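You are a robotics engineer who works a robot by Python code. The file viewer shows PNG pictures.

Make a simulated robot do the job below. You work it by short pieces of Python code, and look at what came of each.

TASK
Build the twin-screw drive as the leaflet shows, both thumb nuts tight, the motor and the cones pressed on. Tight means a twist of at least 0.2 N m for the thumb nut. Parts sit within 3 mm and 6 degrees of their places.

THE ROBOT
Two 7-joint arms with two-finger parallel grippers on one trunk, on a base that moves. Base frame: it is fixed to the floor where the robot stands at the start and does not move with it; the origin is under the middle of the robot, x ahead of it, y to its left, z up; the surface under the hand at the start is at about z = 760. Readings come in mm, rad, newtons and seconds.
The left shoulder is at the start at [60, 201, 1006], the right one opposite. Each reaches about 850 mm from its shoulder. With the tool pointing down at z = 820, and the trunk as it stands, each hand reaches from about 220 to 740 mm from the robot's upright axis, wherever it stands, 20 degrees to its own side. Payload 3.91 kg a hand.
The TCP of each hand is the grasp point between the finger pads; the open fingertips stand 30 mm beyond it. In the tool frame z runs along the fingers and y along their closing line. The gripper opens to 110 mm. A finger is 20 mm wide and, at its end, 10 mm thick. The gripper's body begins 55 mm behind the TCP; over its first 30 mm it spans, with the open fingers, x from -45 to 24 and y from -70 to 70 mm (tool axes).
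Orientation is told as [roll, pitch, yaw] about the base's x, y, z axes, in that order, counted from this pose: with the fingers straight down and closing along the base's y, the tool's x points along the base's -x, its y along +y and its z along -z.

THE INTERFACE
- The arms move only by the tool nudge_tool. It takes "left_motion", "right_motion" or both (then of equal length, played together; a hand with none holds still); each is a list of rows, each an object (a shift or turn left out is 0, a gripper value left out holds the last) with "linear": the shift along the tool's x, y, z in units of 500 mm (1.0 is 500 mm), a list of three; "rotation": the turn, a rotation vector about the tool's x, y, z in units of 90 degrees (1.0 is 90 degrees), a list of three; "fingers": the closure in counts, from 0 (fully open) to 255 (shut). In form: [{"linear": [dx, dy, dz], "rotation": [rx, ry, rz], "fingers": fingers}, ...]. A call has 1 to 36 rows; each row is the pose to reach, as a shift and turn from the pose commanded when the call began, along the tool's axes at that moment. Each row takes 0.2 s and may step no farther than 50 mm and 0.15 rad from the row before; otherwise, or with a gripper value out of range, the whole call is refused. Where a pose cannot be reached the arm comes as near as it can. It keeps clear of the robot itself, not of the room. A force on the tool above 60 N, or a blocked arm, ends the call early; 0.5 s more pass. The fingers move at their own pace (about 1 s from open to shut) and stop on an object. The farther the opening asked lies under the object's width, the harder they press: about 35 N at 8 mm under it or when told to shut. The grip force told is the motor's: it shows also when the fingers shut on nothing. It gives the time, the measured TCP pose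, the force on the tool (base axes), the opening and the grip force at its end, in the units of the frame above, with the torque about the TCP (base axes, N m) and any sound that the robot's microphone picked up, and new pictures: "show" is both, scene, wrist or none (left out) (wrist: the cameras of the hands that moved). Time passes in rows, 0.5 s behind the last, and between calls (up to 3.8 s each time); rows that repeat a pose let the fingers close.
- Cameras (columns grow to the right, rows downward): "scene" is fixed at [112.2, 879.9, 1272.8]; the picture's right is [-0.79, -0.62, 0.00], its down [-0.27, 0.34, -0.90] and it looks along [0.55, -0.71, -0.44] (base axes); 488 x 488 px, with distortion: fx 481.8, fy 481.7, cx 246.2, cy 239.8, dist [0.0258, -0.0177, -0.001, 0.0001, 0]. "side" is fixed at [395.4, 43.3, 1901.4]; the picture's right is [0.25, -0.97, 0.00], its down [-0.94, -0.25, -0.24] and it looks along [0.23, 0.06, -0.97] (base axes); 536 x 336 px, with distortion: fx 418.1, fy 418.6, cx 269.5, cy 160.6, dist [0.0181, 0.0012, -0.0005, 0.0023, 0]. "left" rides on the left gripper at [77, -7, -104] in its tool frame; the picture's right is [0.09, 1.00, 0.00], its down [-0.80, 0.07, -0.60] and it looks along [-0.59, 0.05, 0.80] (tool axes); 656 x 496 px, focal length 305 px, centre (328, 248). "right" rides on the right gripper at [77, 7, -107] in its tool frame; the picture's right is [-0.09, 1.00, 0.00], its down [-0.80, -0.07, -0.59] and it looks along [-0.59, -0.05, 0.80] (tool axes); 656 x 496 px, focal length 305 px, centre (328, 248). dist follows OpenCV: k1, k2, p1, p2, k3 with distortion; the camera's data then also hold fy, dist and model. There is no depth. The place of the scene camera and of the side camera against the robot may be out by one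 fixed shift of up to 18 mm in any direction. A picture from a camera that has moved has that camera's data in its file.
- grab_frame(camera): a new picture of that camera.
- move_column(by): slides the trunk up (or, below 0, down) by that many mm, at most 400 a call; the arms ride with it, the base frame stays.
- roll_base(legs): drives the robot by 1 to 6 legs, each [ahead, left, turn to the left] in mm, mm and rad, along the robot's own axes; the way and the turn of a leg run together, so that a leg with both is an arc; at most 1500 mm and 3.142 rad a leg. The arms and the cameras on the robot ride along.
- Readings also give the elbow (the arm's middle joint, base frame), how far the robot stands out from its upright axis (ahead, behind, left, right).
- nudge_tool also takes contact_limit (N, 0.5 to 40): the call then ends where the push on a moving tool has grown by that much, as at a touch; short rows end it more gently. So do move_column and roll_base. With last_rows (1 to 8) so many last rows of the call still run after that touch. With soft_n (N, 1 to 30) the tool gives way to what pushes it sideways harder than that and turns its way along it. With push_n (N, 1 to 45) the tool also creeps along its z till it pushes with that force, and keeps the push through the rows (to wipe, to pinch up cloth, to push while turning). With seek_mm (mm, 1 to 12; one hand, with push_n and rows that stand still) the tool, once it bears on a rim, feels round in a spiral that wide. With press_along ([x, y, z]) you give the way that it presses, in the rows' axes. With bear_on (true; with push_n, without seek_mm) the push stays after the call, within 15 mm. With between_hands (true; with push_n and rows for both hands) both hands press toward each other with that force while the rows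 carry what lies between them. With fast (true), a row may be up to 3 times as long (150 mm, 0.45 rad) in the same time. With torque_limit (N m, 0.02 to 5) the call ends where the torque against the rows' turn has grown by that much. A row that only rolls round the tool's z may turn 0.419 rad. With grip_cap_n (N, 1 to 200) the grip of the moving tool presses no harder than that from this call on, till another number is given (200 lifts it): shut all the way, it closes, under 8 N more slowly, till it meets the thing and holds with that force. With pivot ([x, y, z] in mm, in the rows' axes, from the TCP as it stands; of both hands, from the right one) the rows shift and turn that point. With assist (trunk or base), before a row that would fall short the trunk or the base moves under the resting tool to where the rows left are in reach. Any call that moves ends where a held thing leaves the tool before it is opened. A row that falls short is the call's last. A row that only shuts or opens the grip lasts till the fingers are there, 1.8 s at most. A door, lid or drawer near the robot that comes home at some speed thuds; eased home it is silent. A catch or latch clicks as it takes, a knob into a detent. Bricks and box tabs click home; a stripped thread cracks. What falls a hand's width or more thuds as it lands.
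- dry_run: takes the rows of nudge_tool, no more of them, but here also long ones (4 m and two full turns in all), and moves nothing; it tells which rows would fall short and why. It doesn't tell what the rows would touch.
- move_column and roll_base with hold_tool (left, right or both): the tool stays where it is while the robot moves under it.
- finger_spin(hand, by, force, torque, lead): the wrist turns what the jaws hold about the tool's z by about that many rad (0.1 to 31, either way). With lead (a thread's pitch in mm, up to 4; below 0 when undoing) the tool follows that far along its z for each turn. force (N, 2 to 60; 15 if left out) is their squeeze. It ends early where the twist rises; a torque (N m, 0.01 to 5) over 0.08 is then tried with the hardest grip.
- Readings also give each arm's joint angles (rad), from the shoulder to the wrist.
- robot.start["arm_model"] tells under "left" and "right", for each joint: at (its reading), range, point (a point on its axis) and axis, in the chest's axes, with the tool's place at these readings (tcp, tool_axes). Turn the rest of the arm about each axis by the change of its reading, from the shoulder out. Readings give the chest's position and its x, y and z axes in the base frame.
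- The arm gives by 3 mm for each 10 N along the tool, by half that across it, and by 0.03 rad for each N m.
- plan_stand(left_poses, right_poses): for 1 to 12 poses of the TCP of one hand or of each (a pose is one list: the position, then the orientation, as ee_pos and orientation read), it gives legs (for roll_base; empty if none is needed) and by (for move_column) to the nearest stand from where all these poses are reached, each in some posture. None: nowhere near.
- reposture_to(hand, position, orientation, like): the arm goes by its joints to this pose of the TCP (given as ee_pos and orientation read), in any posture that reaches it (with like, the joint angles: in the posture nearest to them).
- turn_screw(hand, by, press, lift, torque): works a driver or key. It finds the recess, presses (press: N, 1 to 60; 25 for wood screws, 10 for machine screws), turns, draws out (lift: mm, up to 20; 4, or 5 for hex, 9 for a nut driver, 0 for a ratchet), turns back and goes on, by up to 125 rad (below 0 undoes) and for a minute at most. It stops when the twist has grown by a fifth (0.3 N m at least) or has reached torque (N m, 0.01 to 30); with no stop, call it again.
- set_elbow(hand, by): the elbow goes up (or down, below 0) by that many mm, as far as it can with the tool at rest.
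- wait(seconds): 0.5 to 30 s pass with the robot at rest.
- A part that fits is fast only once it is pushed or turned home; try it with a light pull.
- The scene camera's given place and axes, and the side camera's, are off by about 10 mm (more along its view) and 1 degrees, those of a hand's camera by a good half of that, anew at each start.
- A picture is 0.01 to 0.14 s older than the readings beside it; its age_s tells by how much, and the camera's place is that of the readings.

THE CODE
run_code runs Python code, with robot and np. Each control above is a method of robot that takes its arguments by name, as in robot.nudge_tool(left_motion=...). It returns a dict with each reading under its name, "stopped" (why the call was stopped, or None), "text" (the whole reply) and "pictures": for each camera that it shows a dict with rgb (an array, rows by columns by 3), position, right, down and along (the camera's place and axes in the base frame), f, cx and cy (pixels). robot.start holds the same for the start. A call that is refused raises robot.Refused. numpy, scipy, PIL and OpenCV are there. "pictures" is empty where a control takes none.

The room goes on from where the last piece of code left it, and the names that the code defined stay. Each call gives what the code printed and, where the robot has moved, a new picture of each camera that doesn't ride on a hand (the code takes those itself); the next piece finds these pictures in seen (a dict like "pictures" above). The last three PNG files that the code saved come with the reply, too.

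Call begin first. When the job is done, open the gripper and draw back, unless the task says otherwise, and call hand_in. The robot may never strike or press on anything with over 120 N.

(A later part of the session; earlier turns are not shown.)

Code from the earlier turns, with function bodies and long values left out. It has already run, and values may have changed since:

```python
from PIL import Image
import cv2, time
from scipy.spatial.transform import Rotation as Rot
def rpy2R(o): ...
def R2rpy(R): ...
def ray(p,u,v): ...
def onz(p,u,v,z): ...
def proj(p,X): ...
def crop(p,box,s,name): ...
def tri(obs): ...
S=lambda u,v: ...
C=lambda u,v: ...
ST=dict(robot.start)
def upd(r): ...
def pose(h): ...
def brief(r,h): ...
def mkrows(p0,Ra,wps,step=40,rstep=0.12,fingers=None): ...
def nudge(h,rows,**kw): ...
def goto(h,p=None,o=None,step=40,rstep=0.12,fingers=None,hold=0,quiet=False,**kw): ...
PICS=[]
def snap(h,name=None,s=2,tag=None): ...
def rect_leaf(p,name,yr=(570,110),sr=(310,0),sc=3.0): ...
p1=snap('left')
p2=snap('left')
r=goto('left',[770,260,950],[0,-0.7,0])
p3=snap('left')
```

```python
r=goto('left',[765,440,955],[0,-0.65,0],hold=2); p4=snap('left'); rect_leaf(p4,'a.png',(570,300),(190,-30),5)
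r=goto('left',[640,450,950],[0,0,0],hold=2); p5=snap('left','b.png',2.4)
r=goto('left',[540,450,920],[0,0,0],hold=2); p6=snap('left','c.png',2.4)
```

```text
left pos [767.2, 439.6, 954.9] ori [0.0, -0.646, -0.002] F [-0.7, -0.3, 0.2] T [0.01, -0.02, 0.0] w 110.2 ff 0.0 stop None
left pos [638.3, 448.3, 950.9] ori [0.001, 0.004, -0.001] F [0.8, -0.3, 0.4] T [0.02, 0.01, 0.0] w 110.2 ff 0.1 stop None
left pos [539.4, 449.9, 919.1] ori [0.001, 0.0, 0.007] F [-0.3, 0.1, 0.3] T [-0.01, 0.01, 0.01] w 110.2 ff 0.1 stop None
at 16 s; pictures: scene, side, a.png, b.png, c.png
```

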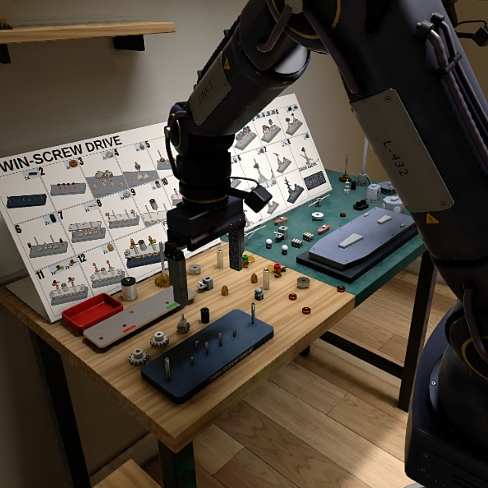

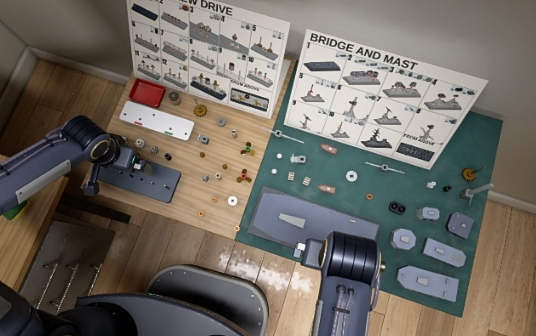

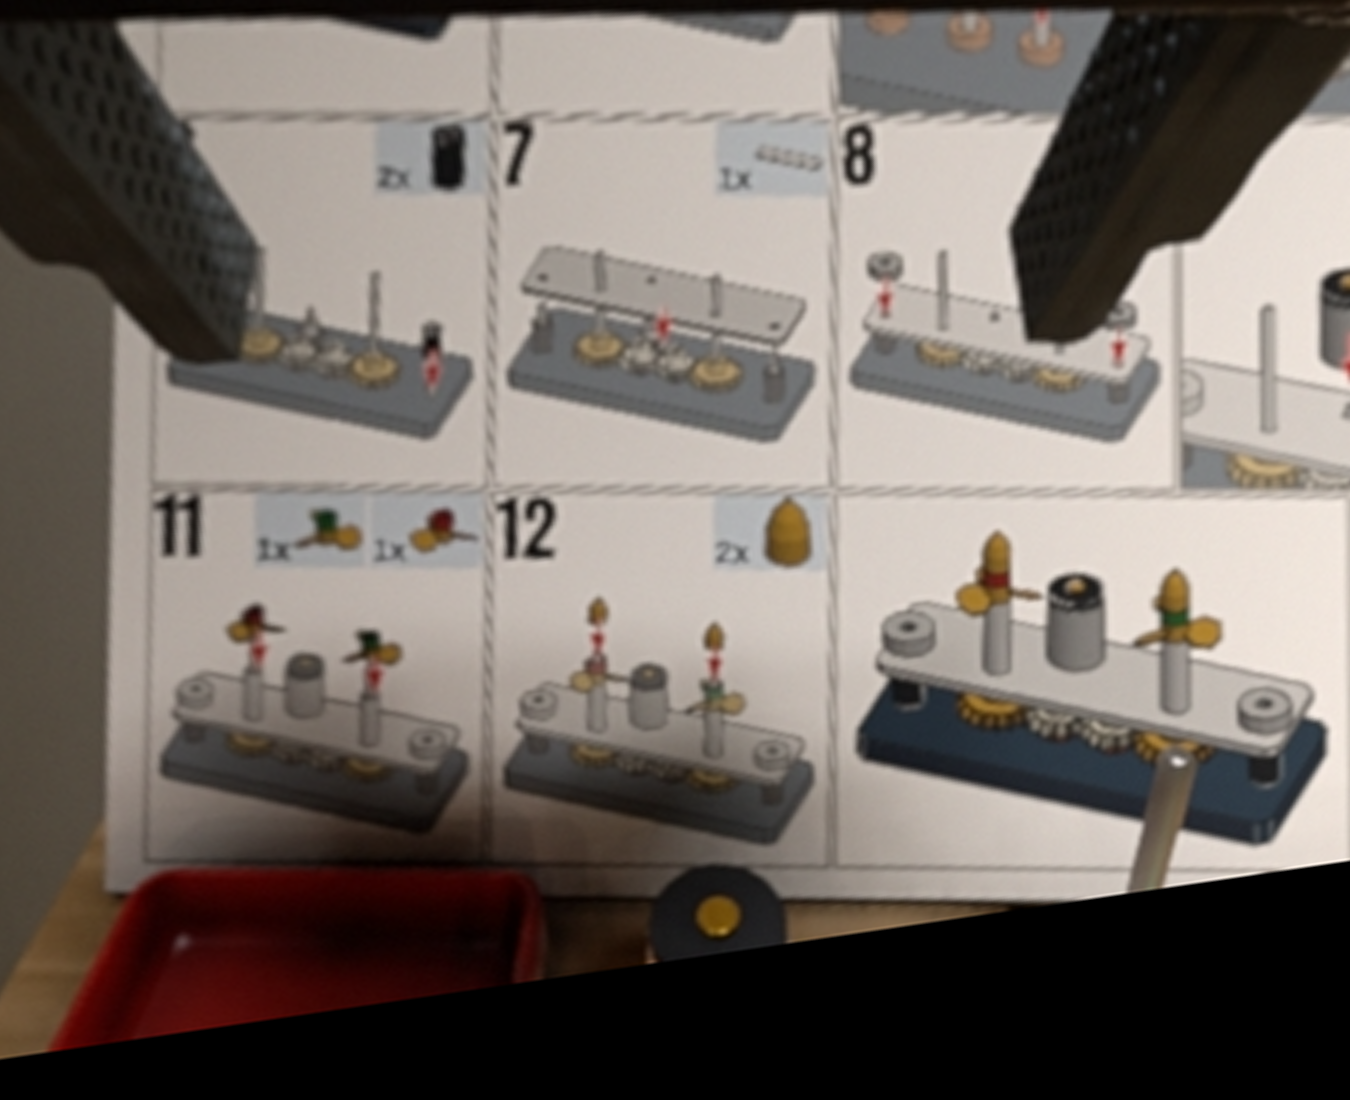

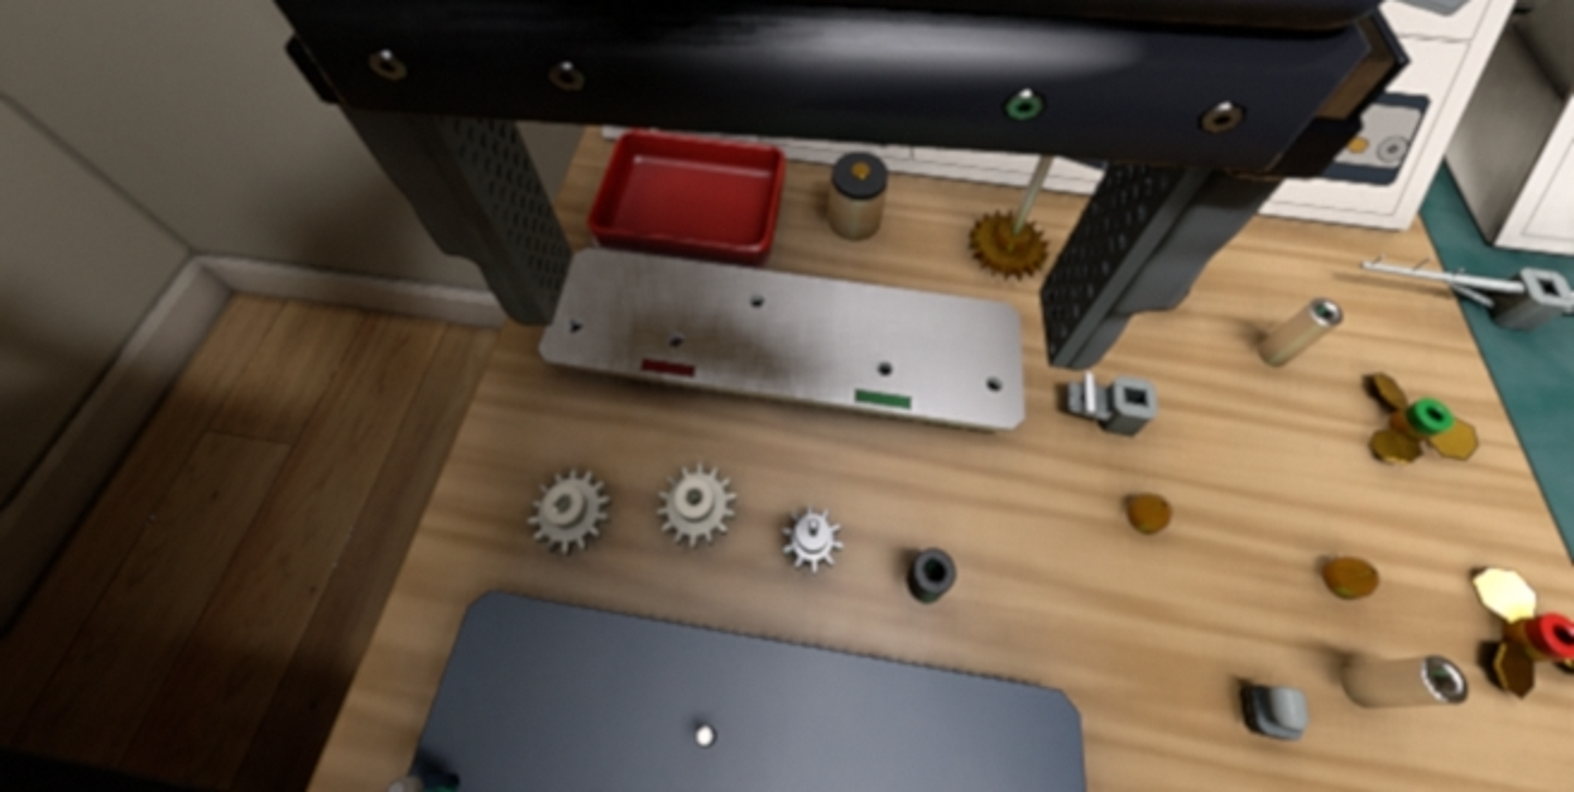

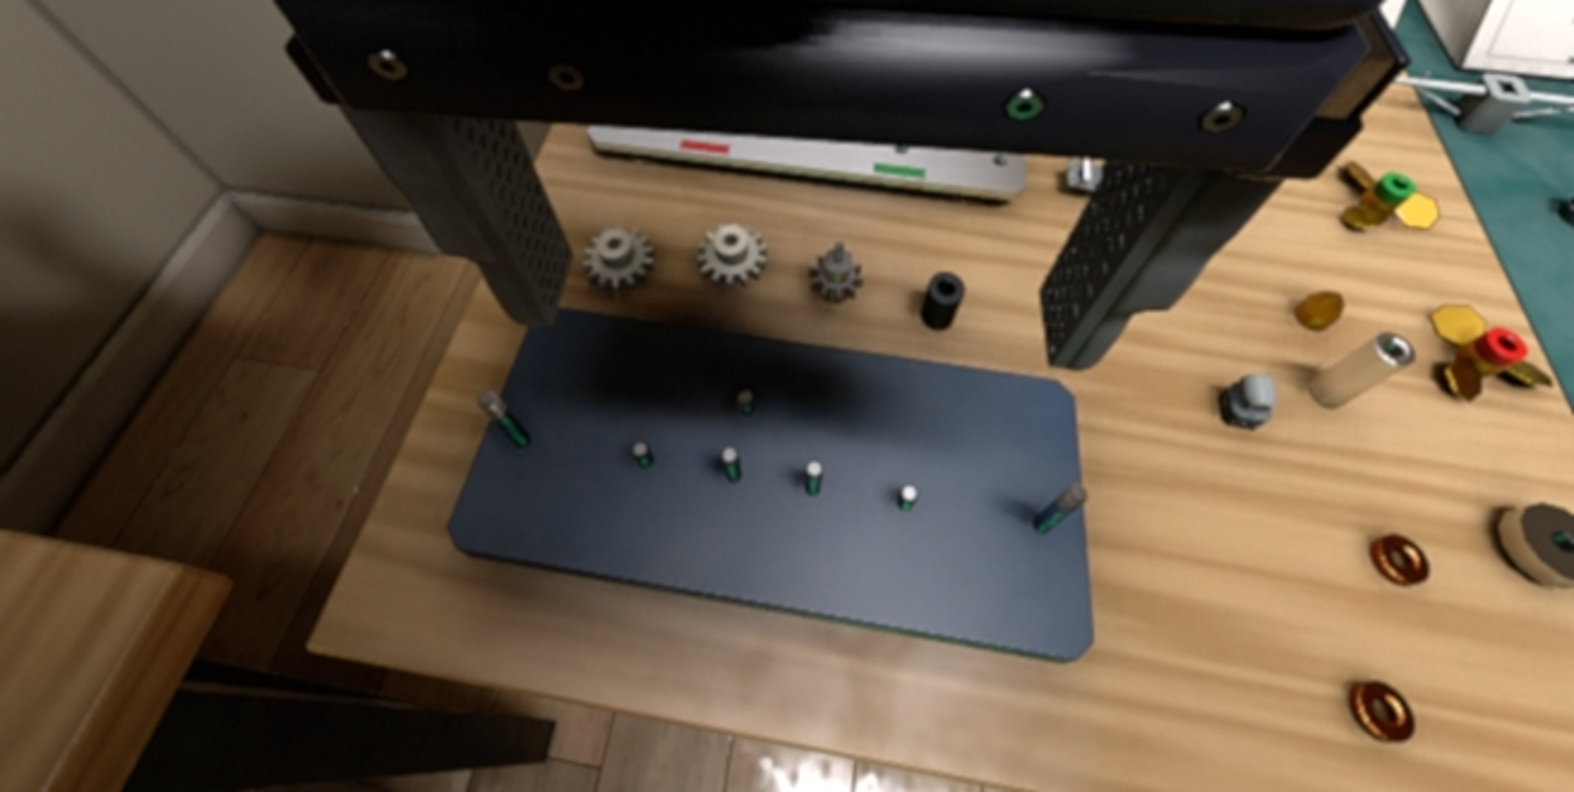

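```python
CAL=[p5,p6]
plan=[([540,400,885],[0,0,0]),([560,470,885],[0,0,0.6]),([560,440,890],[0,0,1.3]),([580,420,900],[0,0.25,0.6]),([600,400,900],[0,0.3,0]),
([570,420,890],[0,0,-0.6]),([560,450,890],[0,0,-1.3]),([600,400,900],[0,-0.3,-0.5]),([620,400,900],[0,-0.35,0]),([620,350,900],[0.3,0,0]),([620,350,900],[-0.3,0,0]),
([620,260,890],[0,0,0]),([540,240,890],[0,0,0]),([680,260,900],[0,0,0]),([680,420,915],[0,0,0])]
for p_,o_ in plan:
    r=goto('left',p_,o_,hold=2); CAL.append(snap('left'))
def show(p,name,s=2.4):
    im=Image.fromarray(p['rgb']).crop((0,0,656,330)).rotate(180)
    im.resize((int(im.width*s),int(im.height*s)),Image.BICUBIC).save(name)
show(CAL[-1],'a.png');show(CAL[-2],'b.png');show(CAL[-3],'c.png')
```

```text
left pos [541.1, 400.6, 884.3] ori [-0.006, -0.004, 0.0] F [-0.3, -0.2, 0.4] T [-0.01, 0.01, -0.04] w 110.2 ff 0.1 stop None
left pos [558.8, 471.5, 888.0] ori [0.003, 0.0, 0.599] F [-0.2, -0.4, -0.2] T [0.01, -0.01, 0.03] w 110.2 ff 0.1 stop None
left pos [561.5, 440.9, 887.3] ori [0.003, -0.002, 1.299] F [-0.9, 0.0, -0.4] T [-0.01, -0.02, 0.03] w 110.2 ff 0.0 stop None
left pos [578.9, 419.1, 901.9] ori [-0.002, 0.248, 0.595] F [0.5, 0.3, -0.1] T [-0.01, 0.01, -0.01] w 110.2 ff 0.0 stop None
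left pos [600.8, 399.9, 899.4] ori [-0.004, 0.304, -0.002] F [0.7, 0.3, -0.1] T [0.0, 0.01, 0.0] w 110.2 ff 0.1 stop None
left pos [568.1, 419.9, 891.5] ori [0.008, -0.001, -0.594] F [-0.1, 0.3, -0.7] T [-0.01, -0.03, -0.03] w 110.2 ff 0.0 stop None
left pos [560.8, 448.5, 889.6] ori [-0.005, -0.001, -1.304] F [0.3, 0.0, 0.2] T [-0.01, -0.01, 0.02] w 110.2 ff 0.0 stop None
left pos [599.9, 401.8, 899.6] ori [-0.001, -0.302, -0.5] F [0.2, 0.0, 0.2] T [0.0, 0.01, -0.02] w 110.2 ff 0.0 stop None
left pos [620.8, 399.9, 900.6] ori [0.0, -0.353, 0.002] F [-0.6, -0.6, 0.8] T [0.02, -0.02, -0.01] w 110.2 ff 0.1 stop None
left pos [620.9, 350.2, 899.1] ori [0.3, 0.003, 0.002] F [-0.2, -0.2, -0.2] T [0.05, 0.01, 0.0] w 110.2 ff 0.0 stop None
left pos [617.6, 350.2, 900.3] ori [-0.298, -0.006, 0.001] F [0.7, -0.4, -0.4] T [0.0, 0.02, -0.02] w 110.2 ff 0.0 stop None
left pos [622.0, 259.0, 889.2] ori [0.001, 0.004, 0.0] F [0.2, 0.4, 0.5] T [0.0, 0.02, 0.0] w 110.2 ff 0.0 stop None
left pos [539.4, 240.1, 890.6] ori [0.0, 0.002, -0.001] F [-0.1, -0.3, -0.9] T [0.0, 0.01, -0.01] w 110.2 ff 0.1 stop None
left pos [681.4, 261.0, 902.5] ori [-0.003, -0.001, 0.0] F [0.0, -0.5, 0.0] T [0.0, 0.0, -0.03] w 110.2 ff 0.0 stop None
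left pos [679.8, 419.6, 914.4] ori [-0.005, -0.001, -0.002] F [-0.4, -0.2, -0.4] T [-0.02, 0.02, -0.01] w 110.2 ff 0.0 stop None
at 39 s; pictures: scene, side, a.png, b.png, c.png
```

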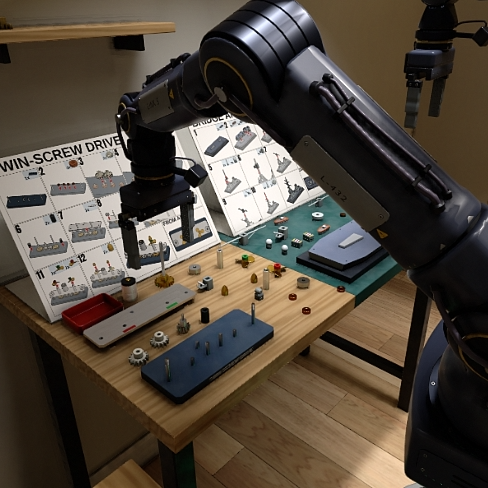

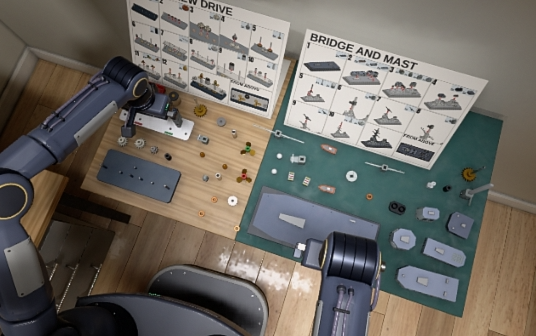

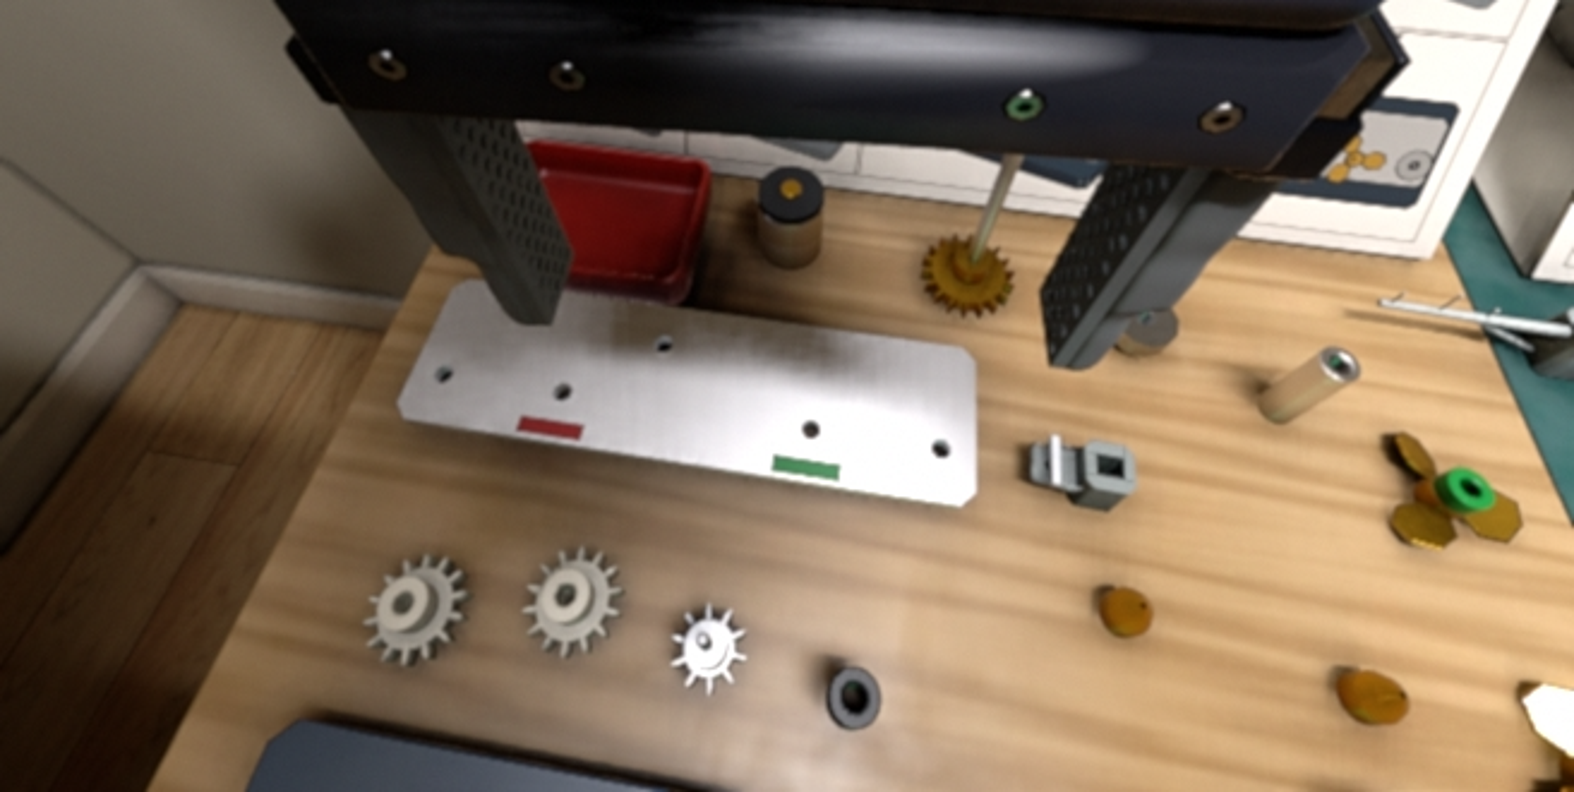

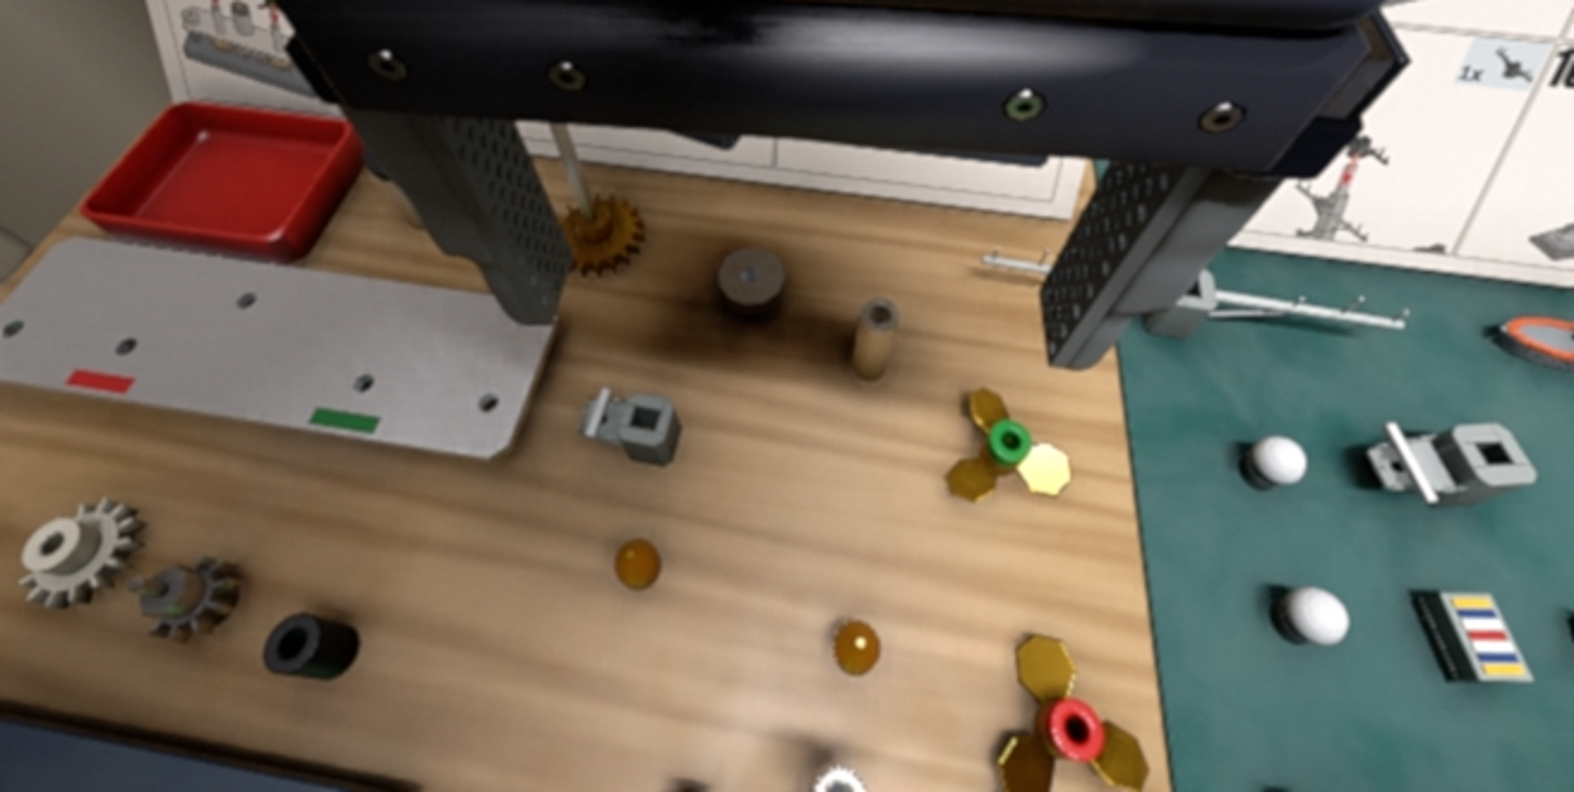

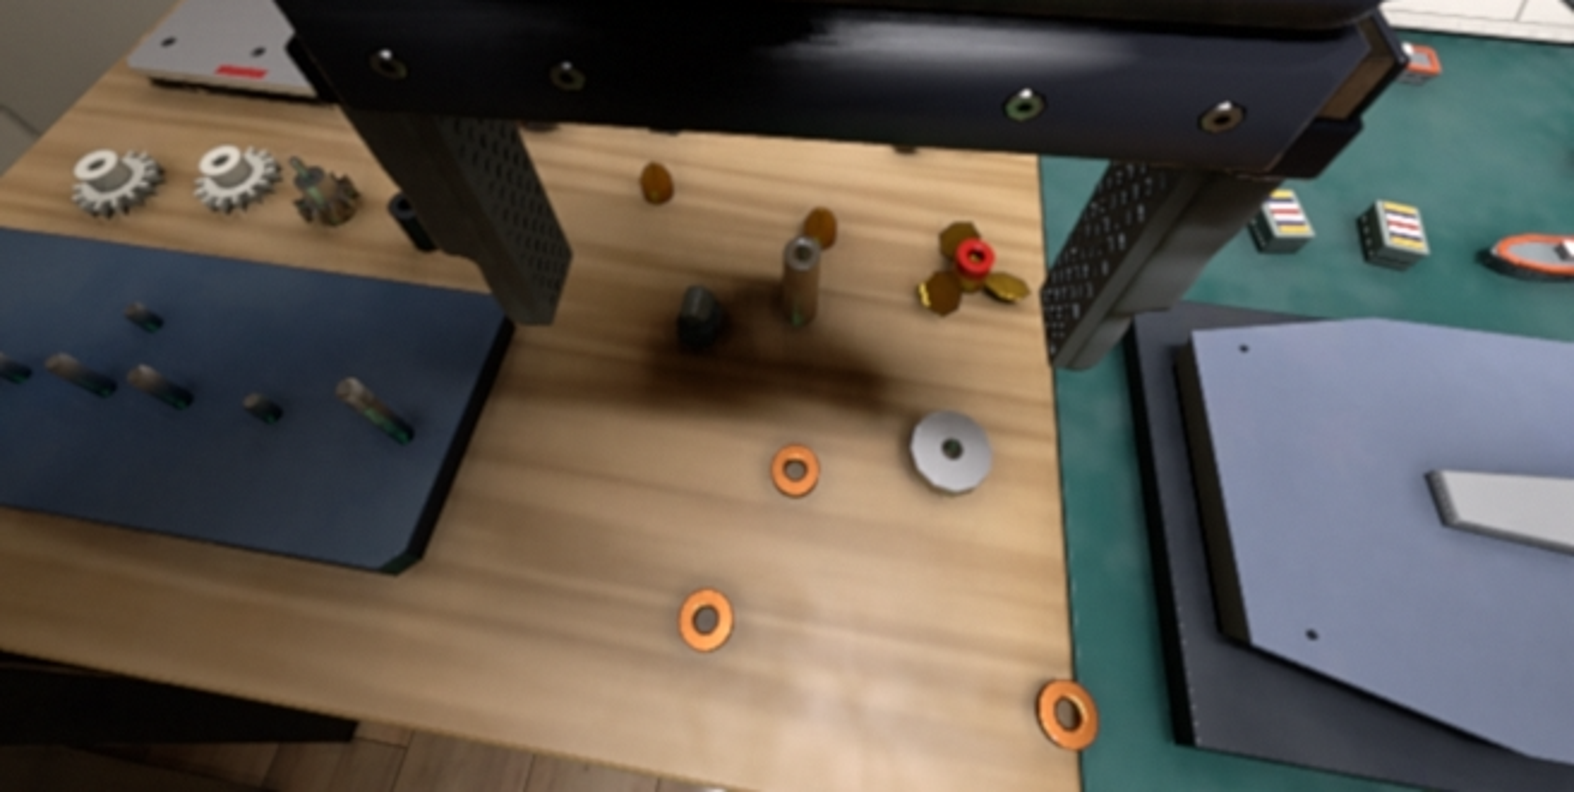

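```python
import pickle,os
from scipy.optimize import least_squares
from scipy.sparse import lil_matrix
def mount(p):
    R=p['R']; Rc=np.stack([p['right'],p['down'],p['along']],1)
    return R.T@(p['position']-p['tcp']), R.T@Rc
ms=[mount(p) for p in CAL]
print(np.mean([m[0] for m in ms],0),np.std([m[0] for m in ms],0))
M0={'left':(np.mean([m[0] for m in ms],0),Rot.from_matrix([m[1] for m in ms]).mean().as_matrix())}
print(M0)
# gripper mask (open fingers)
def gmask_left():
    m=np.full((496,656),255,np.uint8)
    poly=np.array([(270,0),(280,60),(430,260),(500,335),(565,335),(582,250),(530,130),(1100,170),(1030,290),(1040,378),(1100,378),(1190,320),(1290,190),(1420,70),(1390,0)],float)
    q=np.stack([656-poly[:,0]/2.4,330-poly[:,1]/2.4],1).astype(np.int32)
    cv2.fillPoly(m,[q],0); m[325:]=0
    return cv2.erode(m,np.ones((7,7),np.uint8))
GM=gmask_left()
def ortho(p,z,xr=(420,820),yr=(600,100),sc=2.0,mask=None):
    xs=np.arange(xr[1],xr[0],-1/sc); ys=np.arange(yr[0],yr[1],-1/sc)
    Y,X=np.meshgrid(ys,xs)
    P=np.stack([X.ravel(),Y.ravel(),np.full(X.size,z)],1)
    uv=proj(p,P).astype(np.float32).reshape(X.shape+(2,))
    dep=((P-p['position'])@p['along']).reshape(X.shape)
    uv[dep<10]=-100
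    im=cv2.remap(p['rgb'],uv[...,0],uv[...,1],cv2.INTER_CUBIC)
    mk=None if mask is None else cv2.remap(mask,uv[...,0],uv[...,1],cv2.INTER_NEAREST)
    return im,mk,uv
sift=cv2.SIFT_create(contrastThreshold=0.012,edgeThreshold=8)
FE=[]
for p in CAL:
    im,mk,uv=ortho(p,772,mask=GM)
    g=cv2.cvtColor(im,cv2.COLOR_RGB2GRAY); mk=cv2.erode(mk,np.ones((13,13),np.uint8))
    kp=sift.detect(g,mk)
    u={}
    for k in kp:
        k.angle=0; u[(round(k.pt[0],1),round(k.pt[1],1))]=k
    kp,d=sift.compute(g,[k for k in u.values() if k.size<30])
    xy=np.array([k.pt for k in kp])
    W=np.stack([820-xy[:,1]/2,600-xy[:,0]/2,np.full(len(xy),772.)],1)
    FE.append((W,proj(p,W),d)); 
print([len(f[0]) for f in FE])
o=[ortho(CAL[i],772)[0] for i in (0,2,4,8)]
Image.fromarray(np.vstack([np.hstack(o[:2]),np.hstack(o[2:])])).save('a.png')
```

```text
[  76.18781988   -6.18496738 -103.30416767] [0.91139974 0.99411985 0.83627687]
{'left': (array([  76.18781988,   -6.18496738, -103.30416767]), array([[ 8.78525224e-02, -8.00535221e-01, -5.92811348e-01],
       [ 9.96133048e-01,  7.11641072e-02,  5.15230128e-02],
       [ 9.40903879e-04, -5.95045401e-01,  8.03691536e-01]]))}
[648, 589, 442, 454, 472, 522, 513, 568, 448, 591, 677, 478, 587, 456, 438, 499, 640]
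at 39 s; pictures: a.png
```

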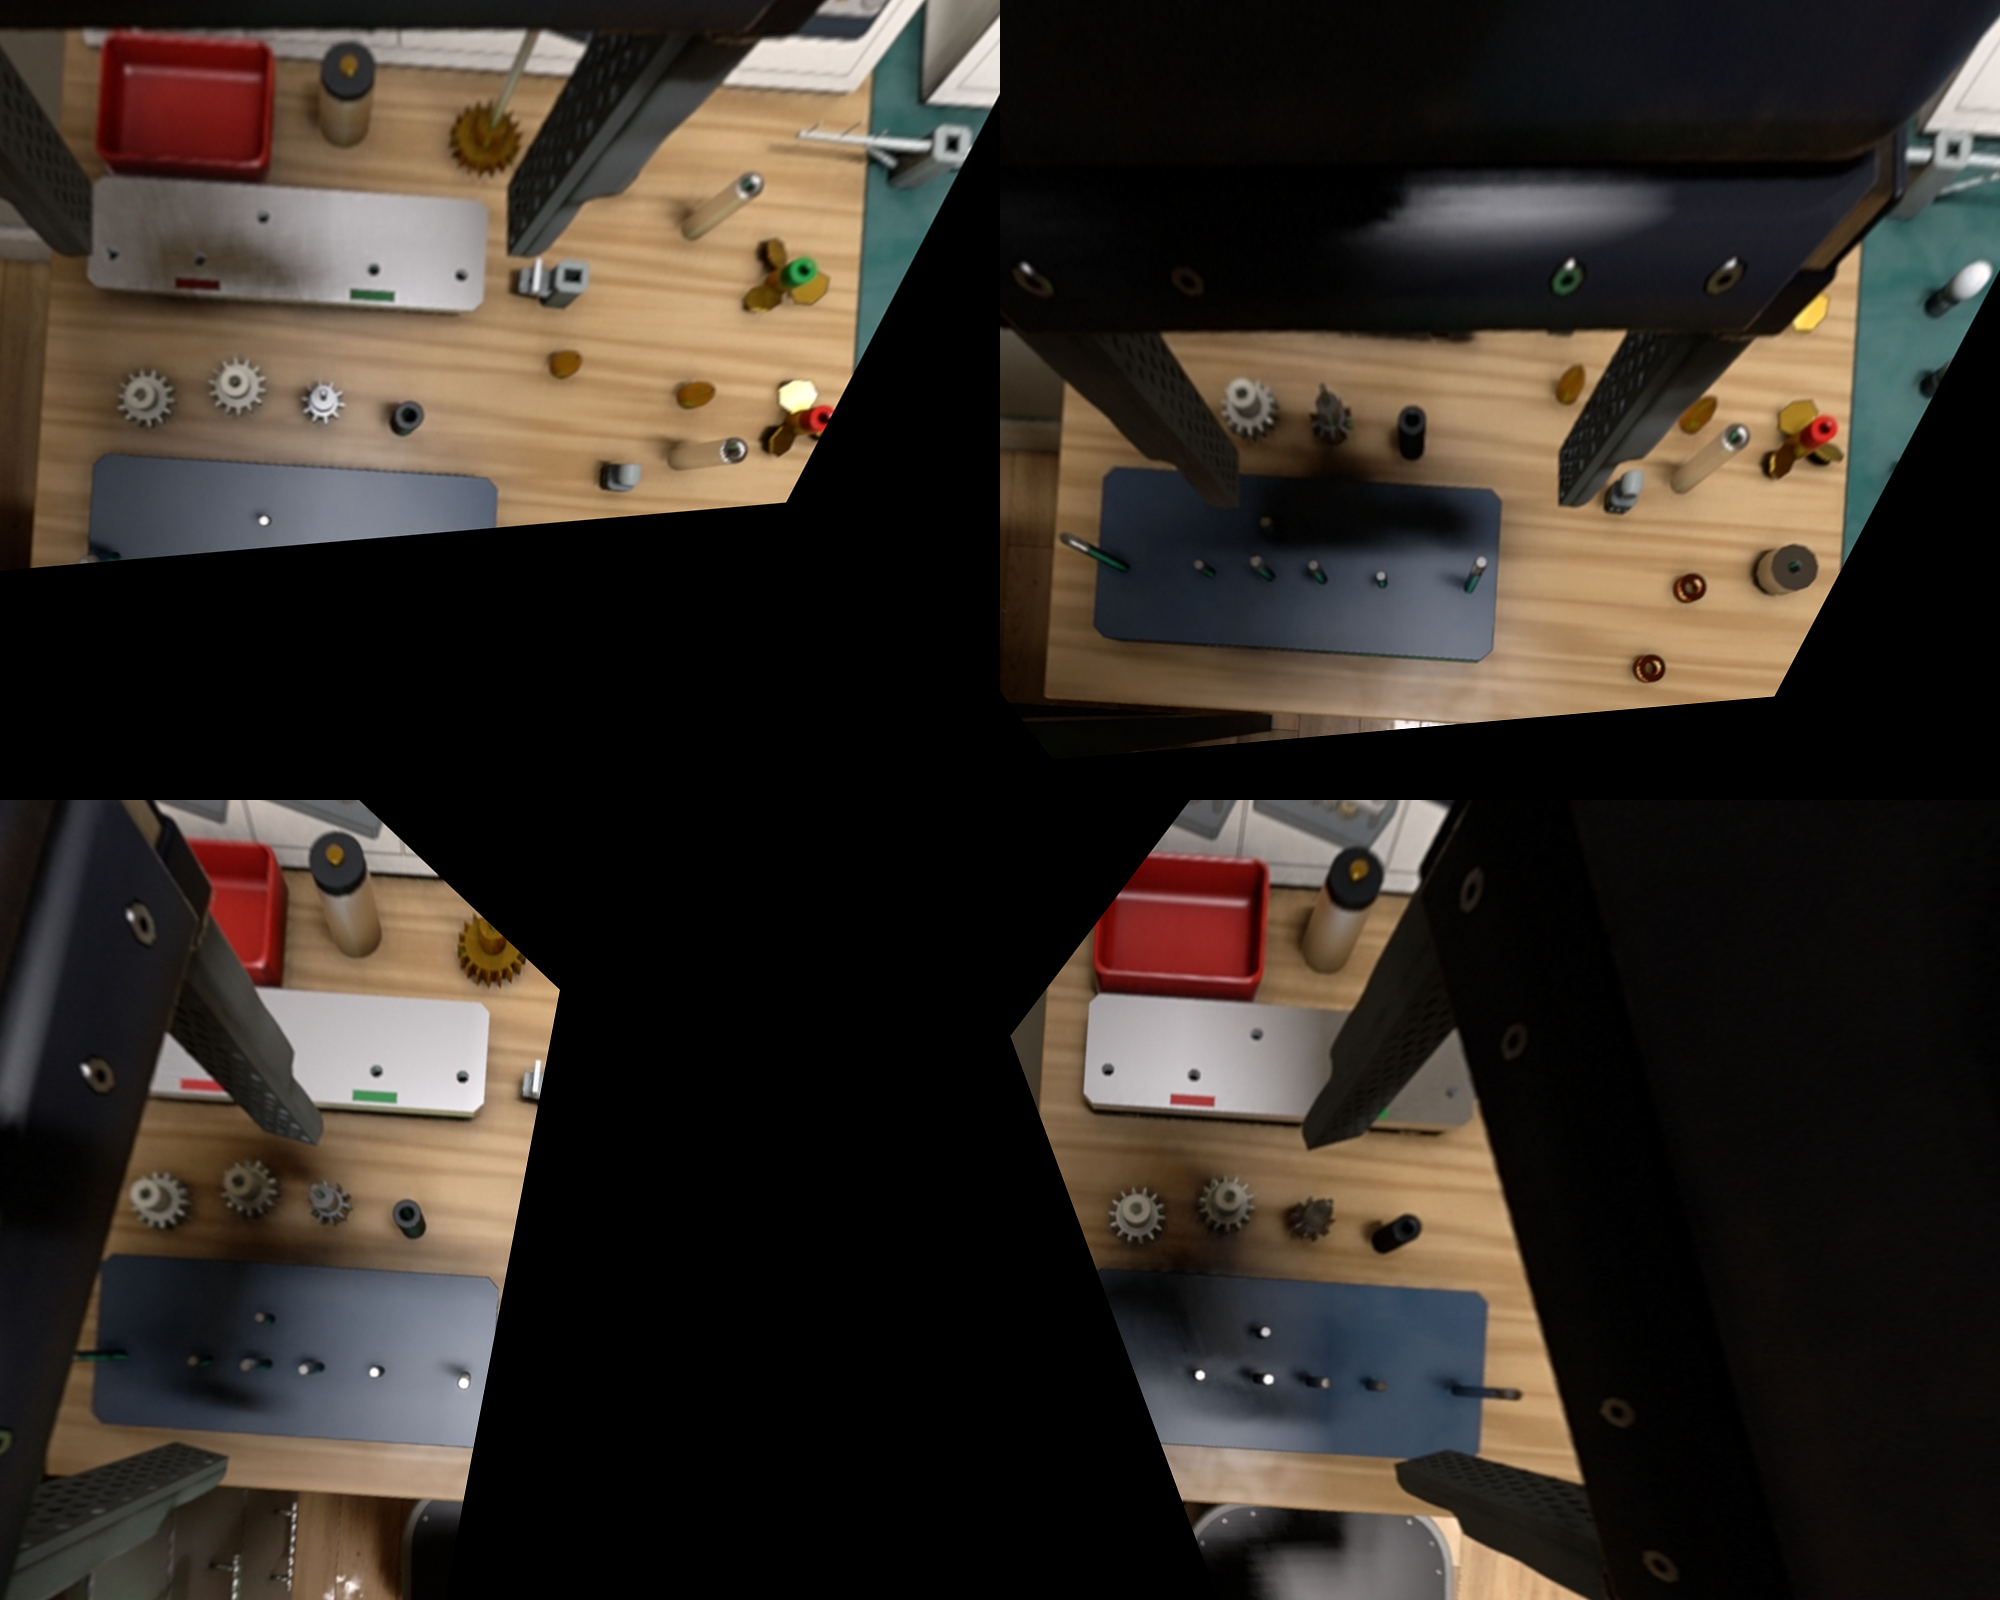

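```python
def build_tracks(CAL,FE,gate=14,epi=3.0):
    par={}
    def find(a):
        while par.setdefault(a,a)!=a: par[a]=par[par[a]]; a=par[a]
        return a
    E=[]
    for i in range(len(CAL)):
        for j in range(i+1,len(CAL)):
            Wi,ui,di=FE[i]; Wj,uj,dj=FE[j]
            D=np.sqrt(np.maximum((di**2).sum(1)[:,None]+(dj**2).sum(1)[None]-2*di@dj.T,0))
            G=np.linalg.norm(Wi[:,None,:2]-Wj[None,:,:2],axis=2)
            D2=D+1e4*(G>gate)
            for a in range(len(Wi)):
                o=np.argsort(D2[a])[:2]; b=o[0]
                if D2[a,b]<190 and D2[a,b]<0.7*D2[a,o[1]] and np.argmin(D2[:,b])==a:
                    X,e=tri([(CAL[i],*ui[a]),(CAL[j],*uj[b])])
                    if e.max()<epi: E.append((D2[a,b],(i,a),(j,b)))
    mem={}
    for _,a,b in sorted(E):
        ra,rb=find(a),find(b)
        if ra==rb: continue
        ma,mb=mem.get(ra,[ra]),mem.get(rb,[rb])
        if set(x[0] for x in ma)&set(x[0] for x in mb): continue
        par[rb]=ra; mem[ra]=ma+mb; mem.pop(rb,None)
    return [[(i,FE[i][1][a]) for i,a in m] for m in mem.values() if len(m)>=3]
TR=build_tracks(CAL,FE); print(len(TR),sum(map(len,TR)))
def camR(p): return np.stack([p['right'],p['down'],p['along']],1)
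def BA(CAL,TR,h='left',sp=0.8,sr=0.003,fixf=True,spx=0.5):
    t0,Rm0=M0[h]
    Rt=np.array([Rot.from_matrix(camR(p)).as_matrix()@Rm0.T for p in CAL]); Pt=np.array([p['position']-R@t0 for p,R in zip(CAL,Rt)])
    X0=np.array([tri([(CAL[i],*uv) for i,uv in t])[0] for t in TR])
    ci=np.array([i for t in TR for i,_ in t]); pi=np.array([k for k,t in enumerate(TR) for _ in t]); uv=np.array([u for t in TR for _,u in t])
    n=len(CAL)
    def unpack(x): return x[:3],x[3:6],x[6:8],x[8:8+6*n].reshape(n,6),x[8+6*n:].reshape(-1,3)
    def res(x):
        dt,dr,fk,dp,X=unpack(x)
        R=Rot.from_rotvec(dp[:,3:]/100).as_matrix()@Rt; P=Pt+dp[:,:3]
        Rc=R@(Rot.from_rotvec(dr/100).as_matrix()@Rm0); Pc=P+R@(t0+dt)
        c=np.einsum('nij,ni->nj',Rc[ci],X[pi]-Pc[ci]); xy=c[:,:2]/c[:,2:]
        xy=xy*(1+fk[1]/100*(xy**2).sum(1))[:,None]
        e=(xy*(305+fk[0])+[328,248]-uv)/spx
        nn=np.linalg.norm(e,axis=1,keepdims=True)+1e-9
        e=e*np.sqrt(np.log1p(nn**2))/nn
        return np.concatenate([e.ravel(),(dp/[sp,sp,sp,sr*100,sr*100,sr*100]).ravel(),dt/5,dr/1.0,fk/(1e-3 if fixf else 5)])
    x=np.concatenate([np.zeros(8+6*n),X0.ravel()]); m=len(ci)
    Sx=lil_matrix((2*m+6*n+8,len(x)),dtype=int)
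    for k in range(m):
        Sx[2*k:2*k+2,:8]=1; Sx[2*k:2*k+2,8+6*ci[k]:14+6*ci[k]]=1; Sx[2*k:2*k+2,8+6*n+3*pi[k]:11+6*n+3*pi[k]]=1
    for k in range(6*n): Sx[2*m+k,8+k]=1
    for k in range(8): Sx[2*m+6*n+k,k]=1
    from scipy.optimize._numdiff import approx_derivative, group_columns
    import scipy.sparse as sps, scipy.sparse.linalg as spl
    Sx=Sx.tocsr(); g=group_columns(Sx); lam=1e-2; r=res(x)
    for it in range(60):
        J=approx_derivative(res,x,method='2-point',abs_step=1e-5,sparsity=(Sx,g),f0=r); H=(J.T@J).tocsc(); b=J.T@r
        for _ in range(8):
            dx=spl.spsolve(H+lam*sps.diags(H.diagonal()+1e-3).tocsc(),-b); r2=res(x+dx)
            if r2@r2<r@r: break
            lam*=5
        else: break
        imp=r@r-r2@r2; x=x+dx; r=r2; lam=max(lam/5,1e-9)
        if imp<0.01 and it>10: break
    dt,dr,fk,dp,X=unpack(x)
    e=np.linalg.norm(r[:2*m].reshape(-1,2),axis=1); e=np.sqrt(np.expm1(e**2))*spx
    print('it',it,'cost',r@r,'dt',dt.round(2),'dr',(dr/100).round(4),'fk',fk.round(3),'med px',np.median(e).round(2),'pose rms',dp.std(0).round(2))
    return dict(t=t0+dt,R=Rot.from_rotvec(dr/100).as_matrix()@Rm0,P=Pt+dp[:,:3],Rt=Rot.from_rotvec(dp[:,3:]/100).as_matrix()@Rt,X=X,e=e,pi=pi,ci=ci,dp=dp,Pt=Pt)
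t=time.time(); B=BA(CAL,TR); print(time.time()-t)
B2=BA(CAL,TR,fixf=False)
print(np.c_[B['dp'].round(2),(B['P']-np.array([p['tcp'] for p in CAL])).round(2)])
print(np.histogram(B['X'][:,2],np.arange(750,800,2)))
```

```text
260 1095
it 55 cost 859.0359335480358 dt [  3.42   2.24 -16.54] dr [-0.0035 -0.002  -0.0036] fk [ 0. -0.] med px 0.2 pose rms [0.31 0.57 0.52 0.11 0.08 0.06]
10.502884864807129
it 44 cost 1164.0893619478388 dt [  3.25   2.19 -16.12] dr [-0.0037 -0.0024 -0.0037] fk [-0.502 -0.128] med px 0.2 pose rms [0.32 0.57 0.52 0.11 0.08 0.07]
[[ 0.17 -0.79 -0.12 -0.21 -0.02 -0.    0.18  0.27 -0.53]
 [-0.26  0.46  0.86 -0.02  0.12 -0.03  0.71  0.06  0.67]
 [ 0.2  -0.92 -0.49 -0.03 -0.02  0.02  1.1   0.84  1.11]
 [ 0.11 -0.66  0.16 -0.06 -0.05  0.01  1.16 -0.68 -0.32]
 [-0.34  0.59  0.49  0.02  0.04  0.13  0.52 -1.46  1.2 ]
 [ 0.54  0.42 -0.11  0.06 -0.03 -0.04  0.93 -0.06 -0.47]
 [-0.16  1.02  0.17  0.18  0.08  0.09  0.52 -0.41  0.58]
 [ 0.13  0.1   0.69  0.01 -0.11  0.08  0.51  0.34 -0.47]
 [-0.06 -0.06 -0.01  0.07 -0.04 -0.12  0.17  1.92 -0.26]
 [ 0.11 -0.05 -0.74  0.13 -0.22 -0.02 -0.47  0.56 -0.19]
 [ 0.13  0.5  -1.21 -0.02  0.03 -0.05 -0.44 -0.28 -0.39]
 [ 0.22 -0.96  0.42  0.04 -0.01 -0.07 -0.61 -0.95  0.28]
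 [-0.78 -0.04 -0.64 -0.02  0.12 -0.03  1.14  0.21  0.43]
 [ 0.46 -0.55  0.36 -0.2   0.04 -0.01  0.34  1.5   0.71]
 [ 0.05  0.46  0.28  0.14 -0.03 -0.01 -0.12  0.08 -0.95]
 [-0.14  0.31 -0.17  0.06 -0.06 -0.    0.13  0.43 -1.34]
 [-0.38  0.19  0.04 -0.19  0.02  0.04 -0.61 -0.52 -0.65]]
(array([ 1,  1,  4, 28, 53, 19,  9, 41, 18,  6,  7,  8, 16, 11,  3,  8,  2,
        4,  3,  2,  0,  1,  1,  0]), array([750, 752, 754, 756, 758, 760, 762, 764, 766, 768, 770, 772, 774,
       776, 778, 780, 782, 784, 786, 788, 790, 792, 794, 796, 798]))
at 39 s; pictures: none, as the robot has not moved
```

```python
from PIL import ImageDraw
MT={'left':(B['t'].copy(),B['R'].copy())}
def tproj(h,X):
    t,Rm=MT[h]; c=(np.atleast_2d(X)-t)@Rm
    return c[:,:2]/c[:,2:]*305+[328,248]
def zoom(rgb,c,r,s,pts=None,grid=False,gain=1.0,lines=None):
    rx,ry=(r,r) if np.isscalar(r) else r
    u0,v0=int(round(c[0]-rx)),int(round(c[1]-ry))
    a=np.array(Image.fromarray(rgb).crop((u0,v0,u0+2*rx,v0+2*ry))).astype(float)/255
    a=(a**(1/gain)*255).astype(np.uint8)
    im=Image.fromarray(a).resize((2*rx*s,2*ry*s),Image.BICUBIC); d=ImageDraw.Draw(im)
    f=lambda q:((q[0]-u0+.5)*s,(q[1]-v0+.5)*s)
    if pts is not None:
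        for q in pts:
            x,y=f(q); d.ellipse([x-2,y-2,x+2,y+2],fill=(255,0,0))
    for L in (lines or []): d.line([f(q) for q in L],fill=(0,255,255),width=1)
    if grid:
        for u in range((u0//5+1)*5,u0+2*rx,5): x=f((u,0))[0]; d.line([(x,0),(x,8)],fill=(255,255,0)); d.text((x+2,8),str(u),fill=(255,255,0))
        for v in range((v0//5+1)*5,v0+2*ry,5): y=f((0,v))[1]; d.line([(0,y),(8,y)],fill=(255,255,0)); d.text((10,y-5),str(v),fill=(255,255,0))
    return np.array(im)
pts=tproj('left',[[x,s*y,30] for s in(1,-1) for x in(10,-10) for y in (55,65)])
print(pts.round(1))
avg=np.mean([p['rgb'] for p in (p1,p2,p3,p4)],0).astype(np.uint8)
Image.fromarray(np.hstack([zoom(avg,(205,198),35,11,pts,True,1.5),zoom(avg,(435,215),35,11,pts,True,1.5)])).save('a.png')
```

```text
[[424.1 193.3]
 [442.2 194.8]
 [414.5 224.5]
 [431.4 225.9]
 [217.4 175.9]
 [197.8 174.3]
 [221.8 209.5]
 [203.6 208.1]]
at 39 s; pictures: a.png
```

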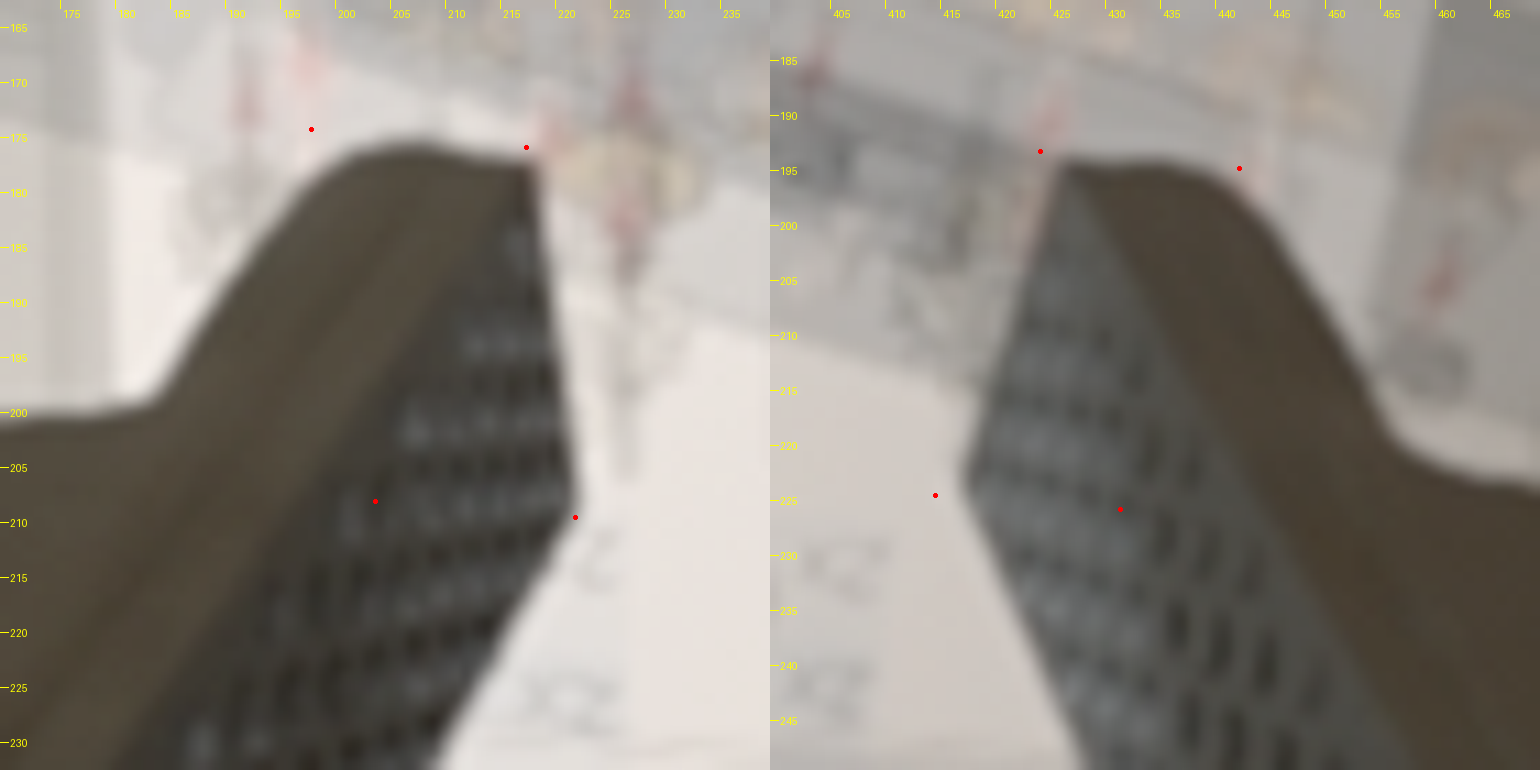

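```python
obs=np.array([(425.8,193.9),(416.7,223.3),(217.8,176.9),(222.2,208.5)])
def f_(x):
    X=np.array([[x[3],55,30],[-x[3],55,30],[x[3],-55,30],[-x[3],-55,30]]); c=(X-x[:3])@B['R']
    return (c[:,:2]/c[:,2:]*305+[328,248]-obs).ravel()
s=least_squares(f_,np.r_[B['t'],10]); print(s.x,s.fun.round(2),B['t'])
tf=s.x[:3]
MT['left']=((0.7*tf+0.3*B['t']),B['R'].copy())
def setcam(p,P,R):
    t,Rm=MT[p['hand']]; Rc=R@Rm
    q=dict(p); q.update(position=P+R@t,right=Rc[:,0],down=Rc[:,1],along=Rc[:,2],P=np.array(P),Rt=R); return q
def picpose(p):
    t0,Rm0=M0[p['hand']]; R=Rot.from_matrix(camR(p)).as_matrix()@Rm0.T
    return p['position']-R@t0,R
CC=[]
for i,p in enumerate(CAL):
    q=setcam(p,B['P'][i]+B['Rt'][i]@(B['t']-MT['left'][0]),B['Rt'][i]); CC.append(q)
def orth(p,z,c,r,sc):
    rx,ry=(r,r) if np.isscalar(r) else r
    im=ortho(p,z,(c[0]-rx,c[0]+rx),(c[1]+ry,c[1]-ry),sc)[0]
    return im
def gridded(im,c,r,sc,st=10):
    rx,ry=(r,r) if np.isscalar(r) else r
    im=Image.fromarray(im); d=ImageDraw.Draw(im)
    for x in range(int((c[0]-rx)//st+1)*st,int(c[0]+rx),st):
        v=(c[0]+rx-x)*sc; d.line([(0,v),(8,v)],fill=(255,255,0)); d.text((10,v-5),str(x),fill=(255,255,0))
    for y in range(int((c[1]-ry)//st+1)*st,int(c[1]+ry),st):
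        u=(c[1]+ry-y)*sc; d.line([(u,0),(u,8)],fill=(255,255,0)); d.text((u-8,9),str(y),fill=(255,255,0))
    return np.array(im)
c=(540,450)
Image.fromarray(np.vstack([gridded(orth(CC[i],771,c,(55,125),6),c,(55,125),6) for i in (2,4)])).save('a.png')
Image.fromarray(np.vstack([zoom(CC[i]['rgb'],proj(CC[i],[560,450,775])[0],(200,90),4,gain=1.4) for i in (6,10)])).save('b.png')
```

```text
[  78.82245954   -4.55704773 -118.75632152    9.33234863] [ 0.02  0.21 -0.05  0.2   0.14 -0.21 -0.12 -0.19] [  79.60645476   -3.94974816 -119.84157146]
at 39 s; pictures: a.png, b.png
```

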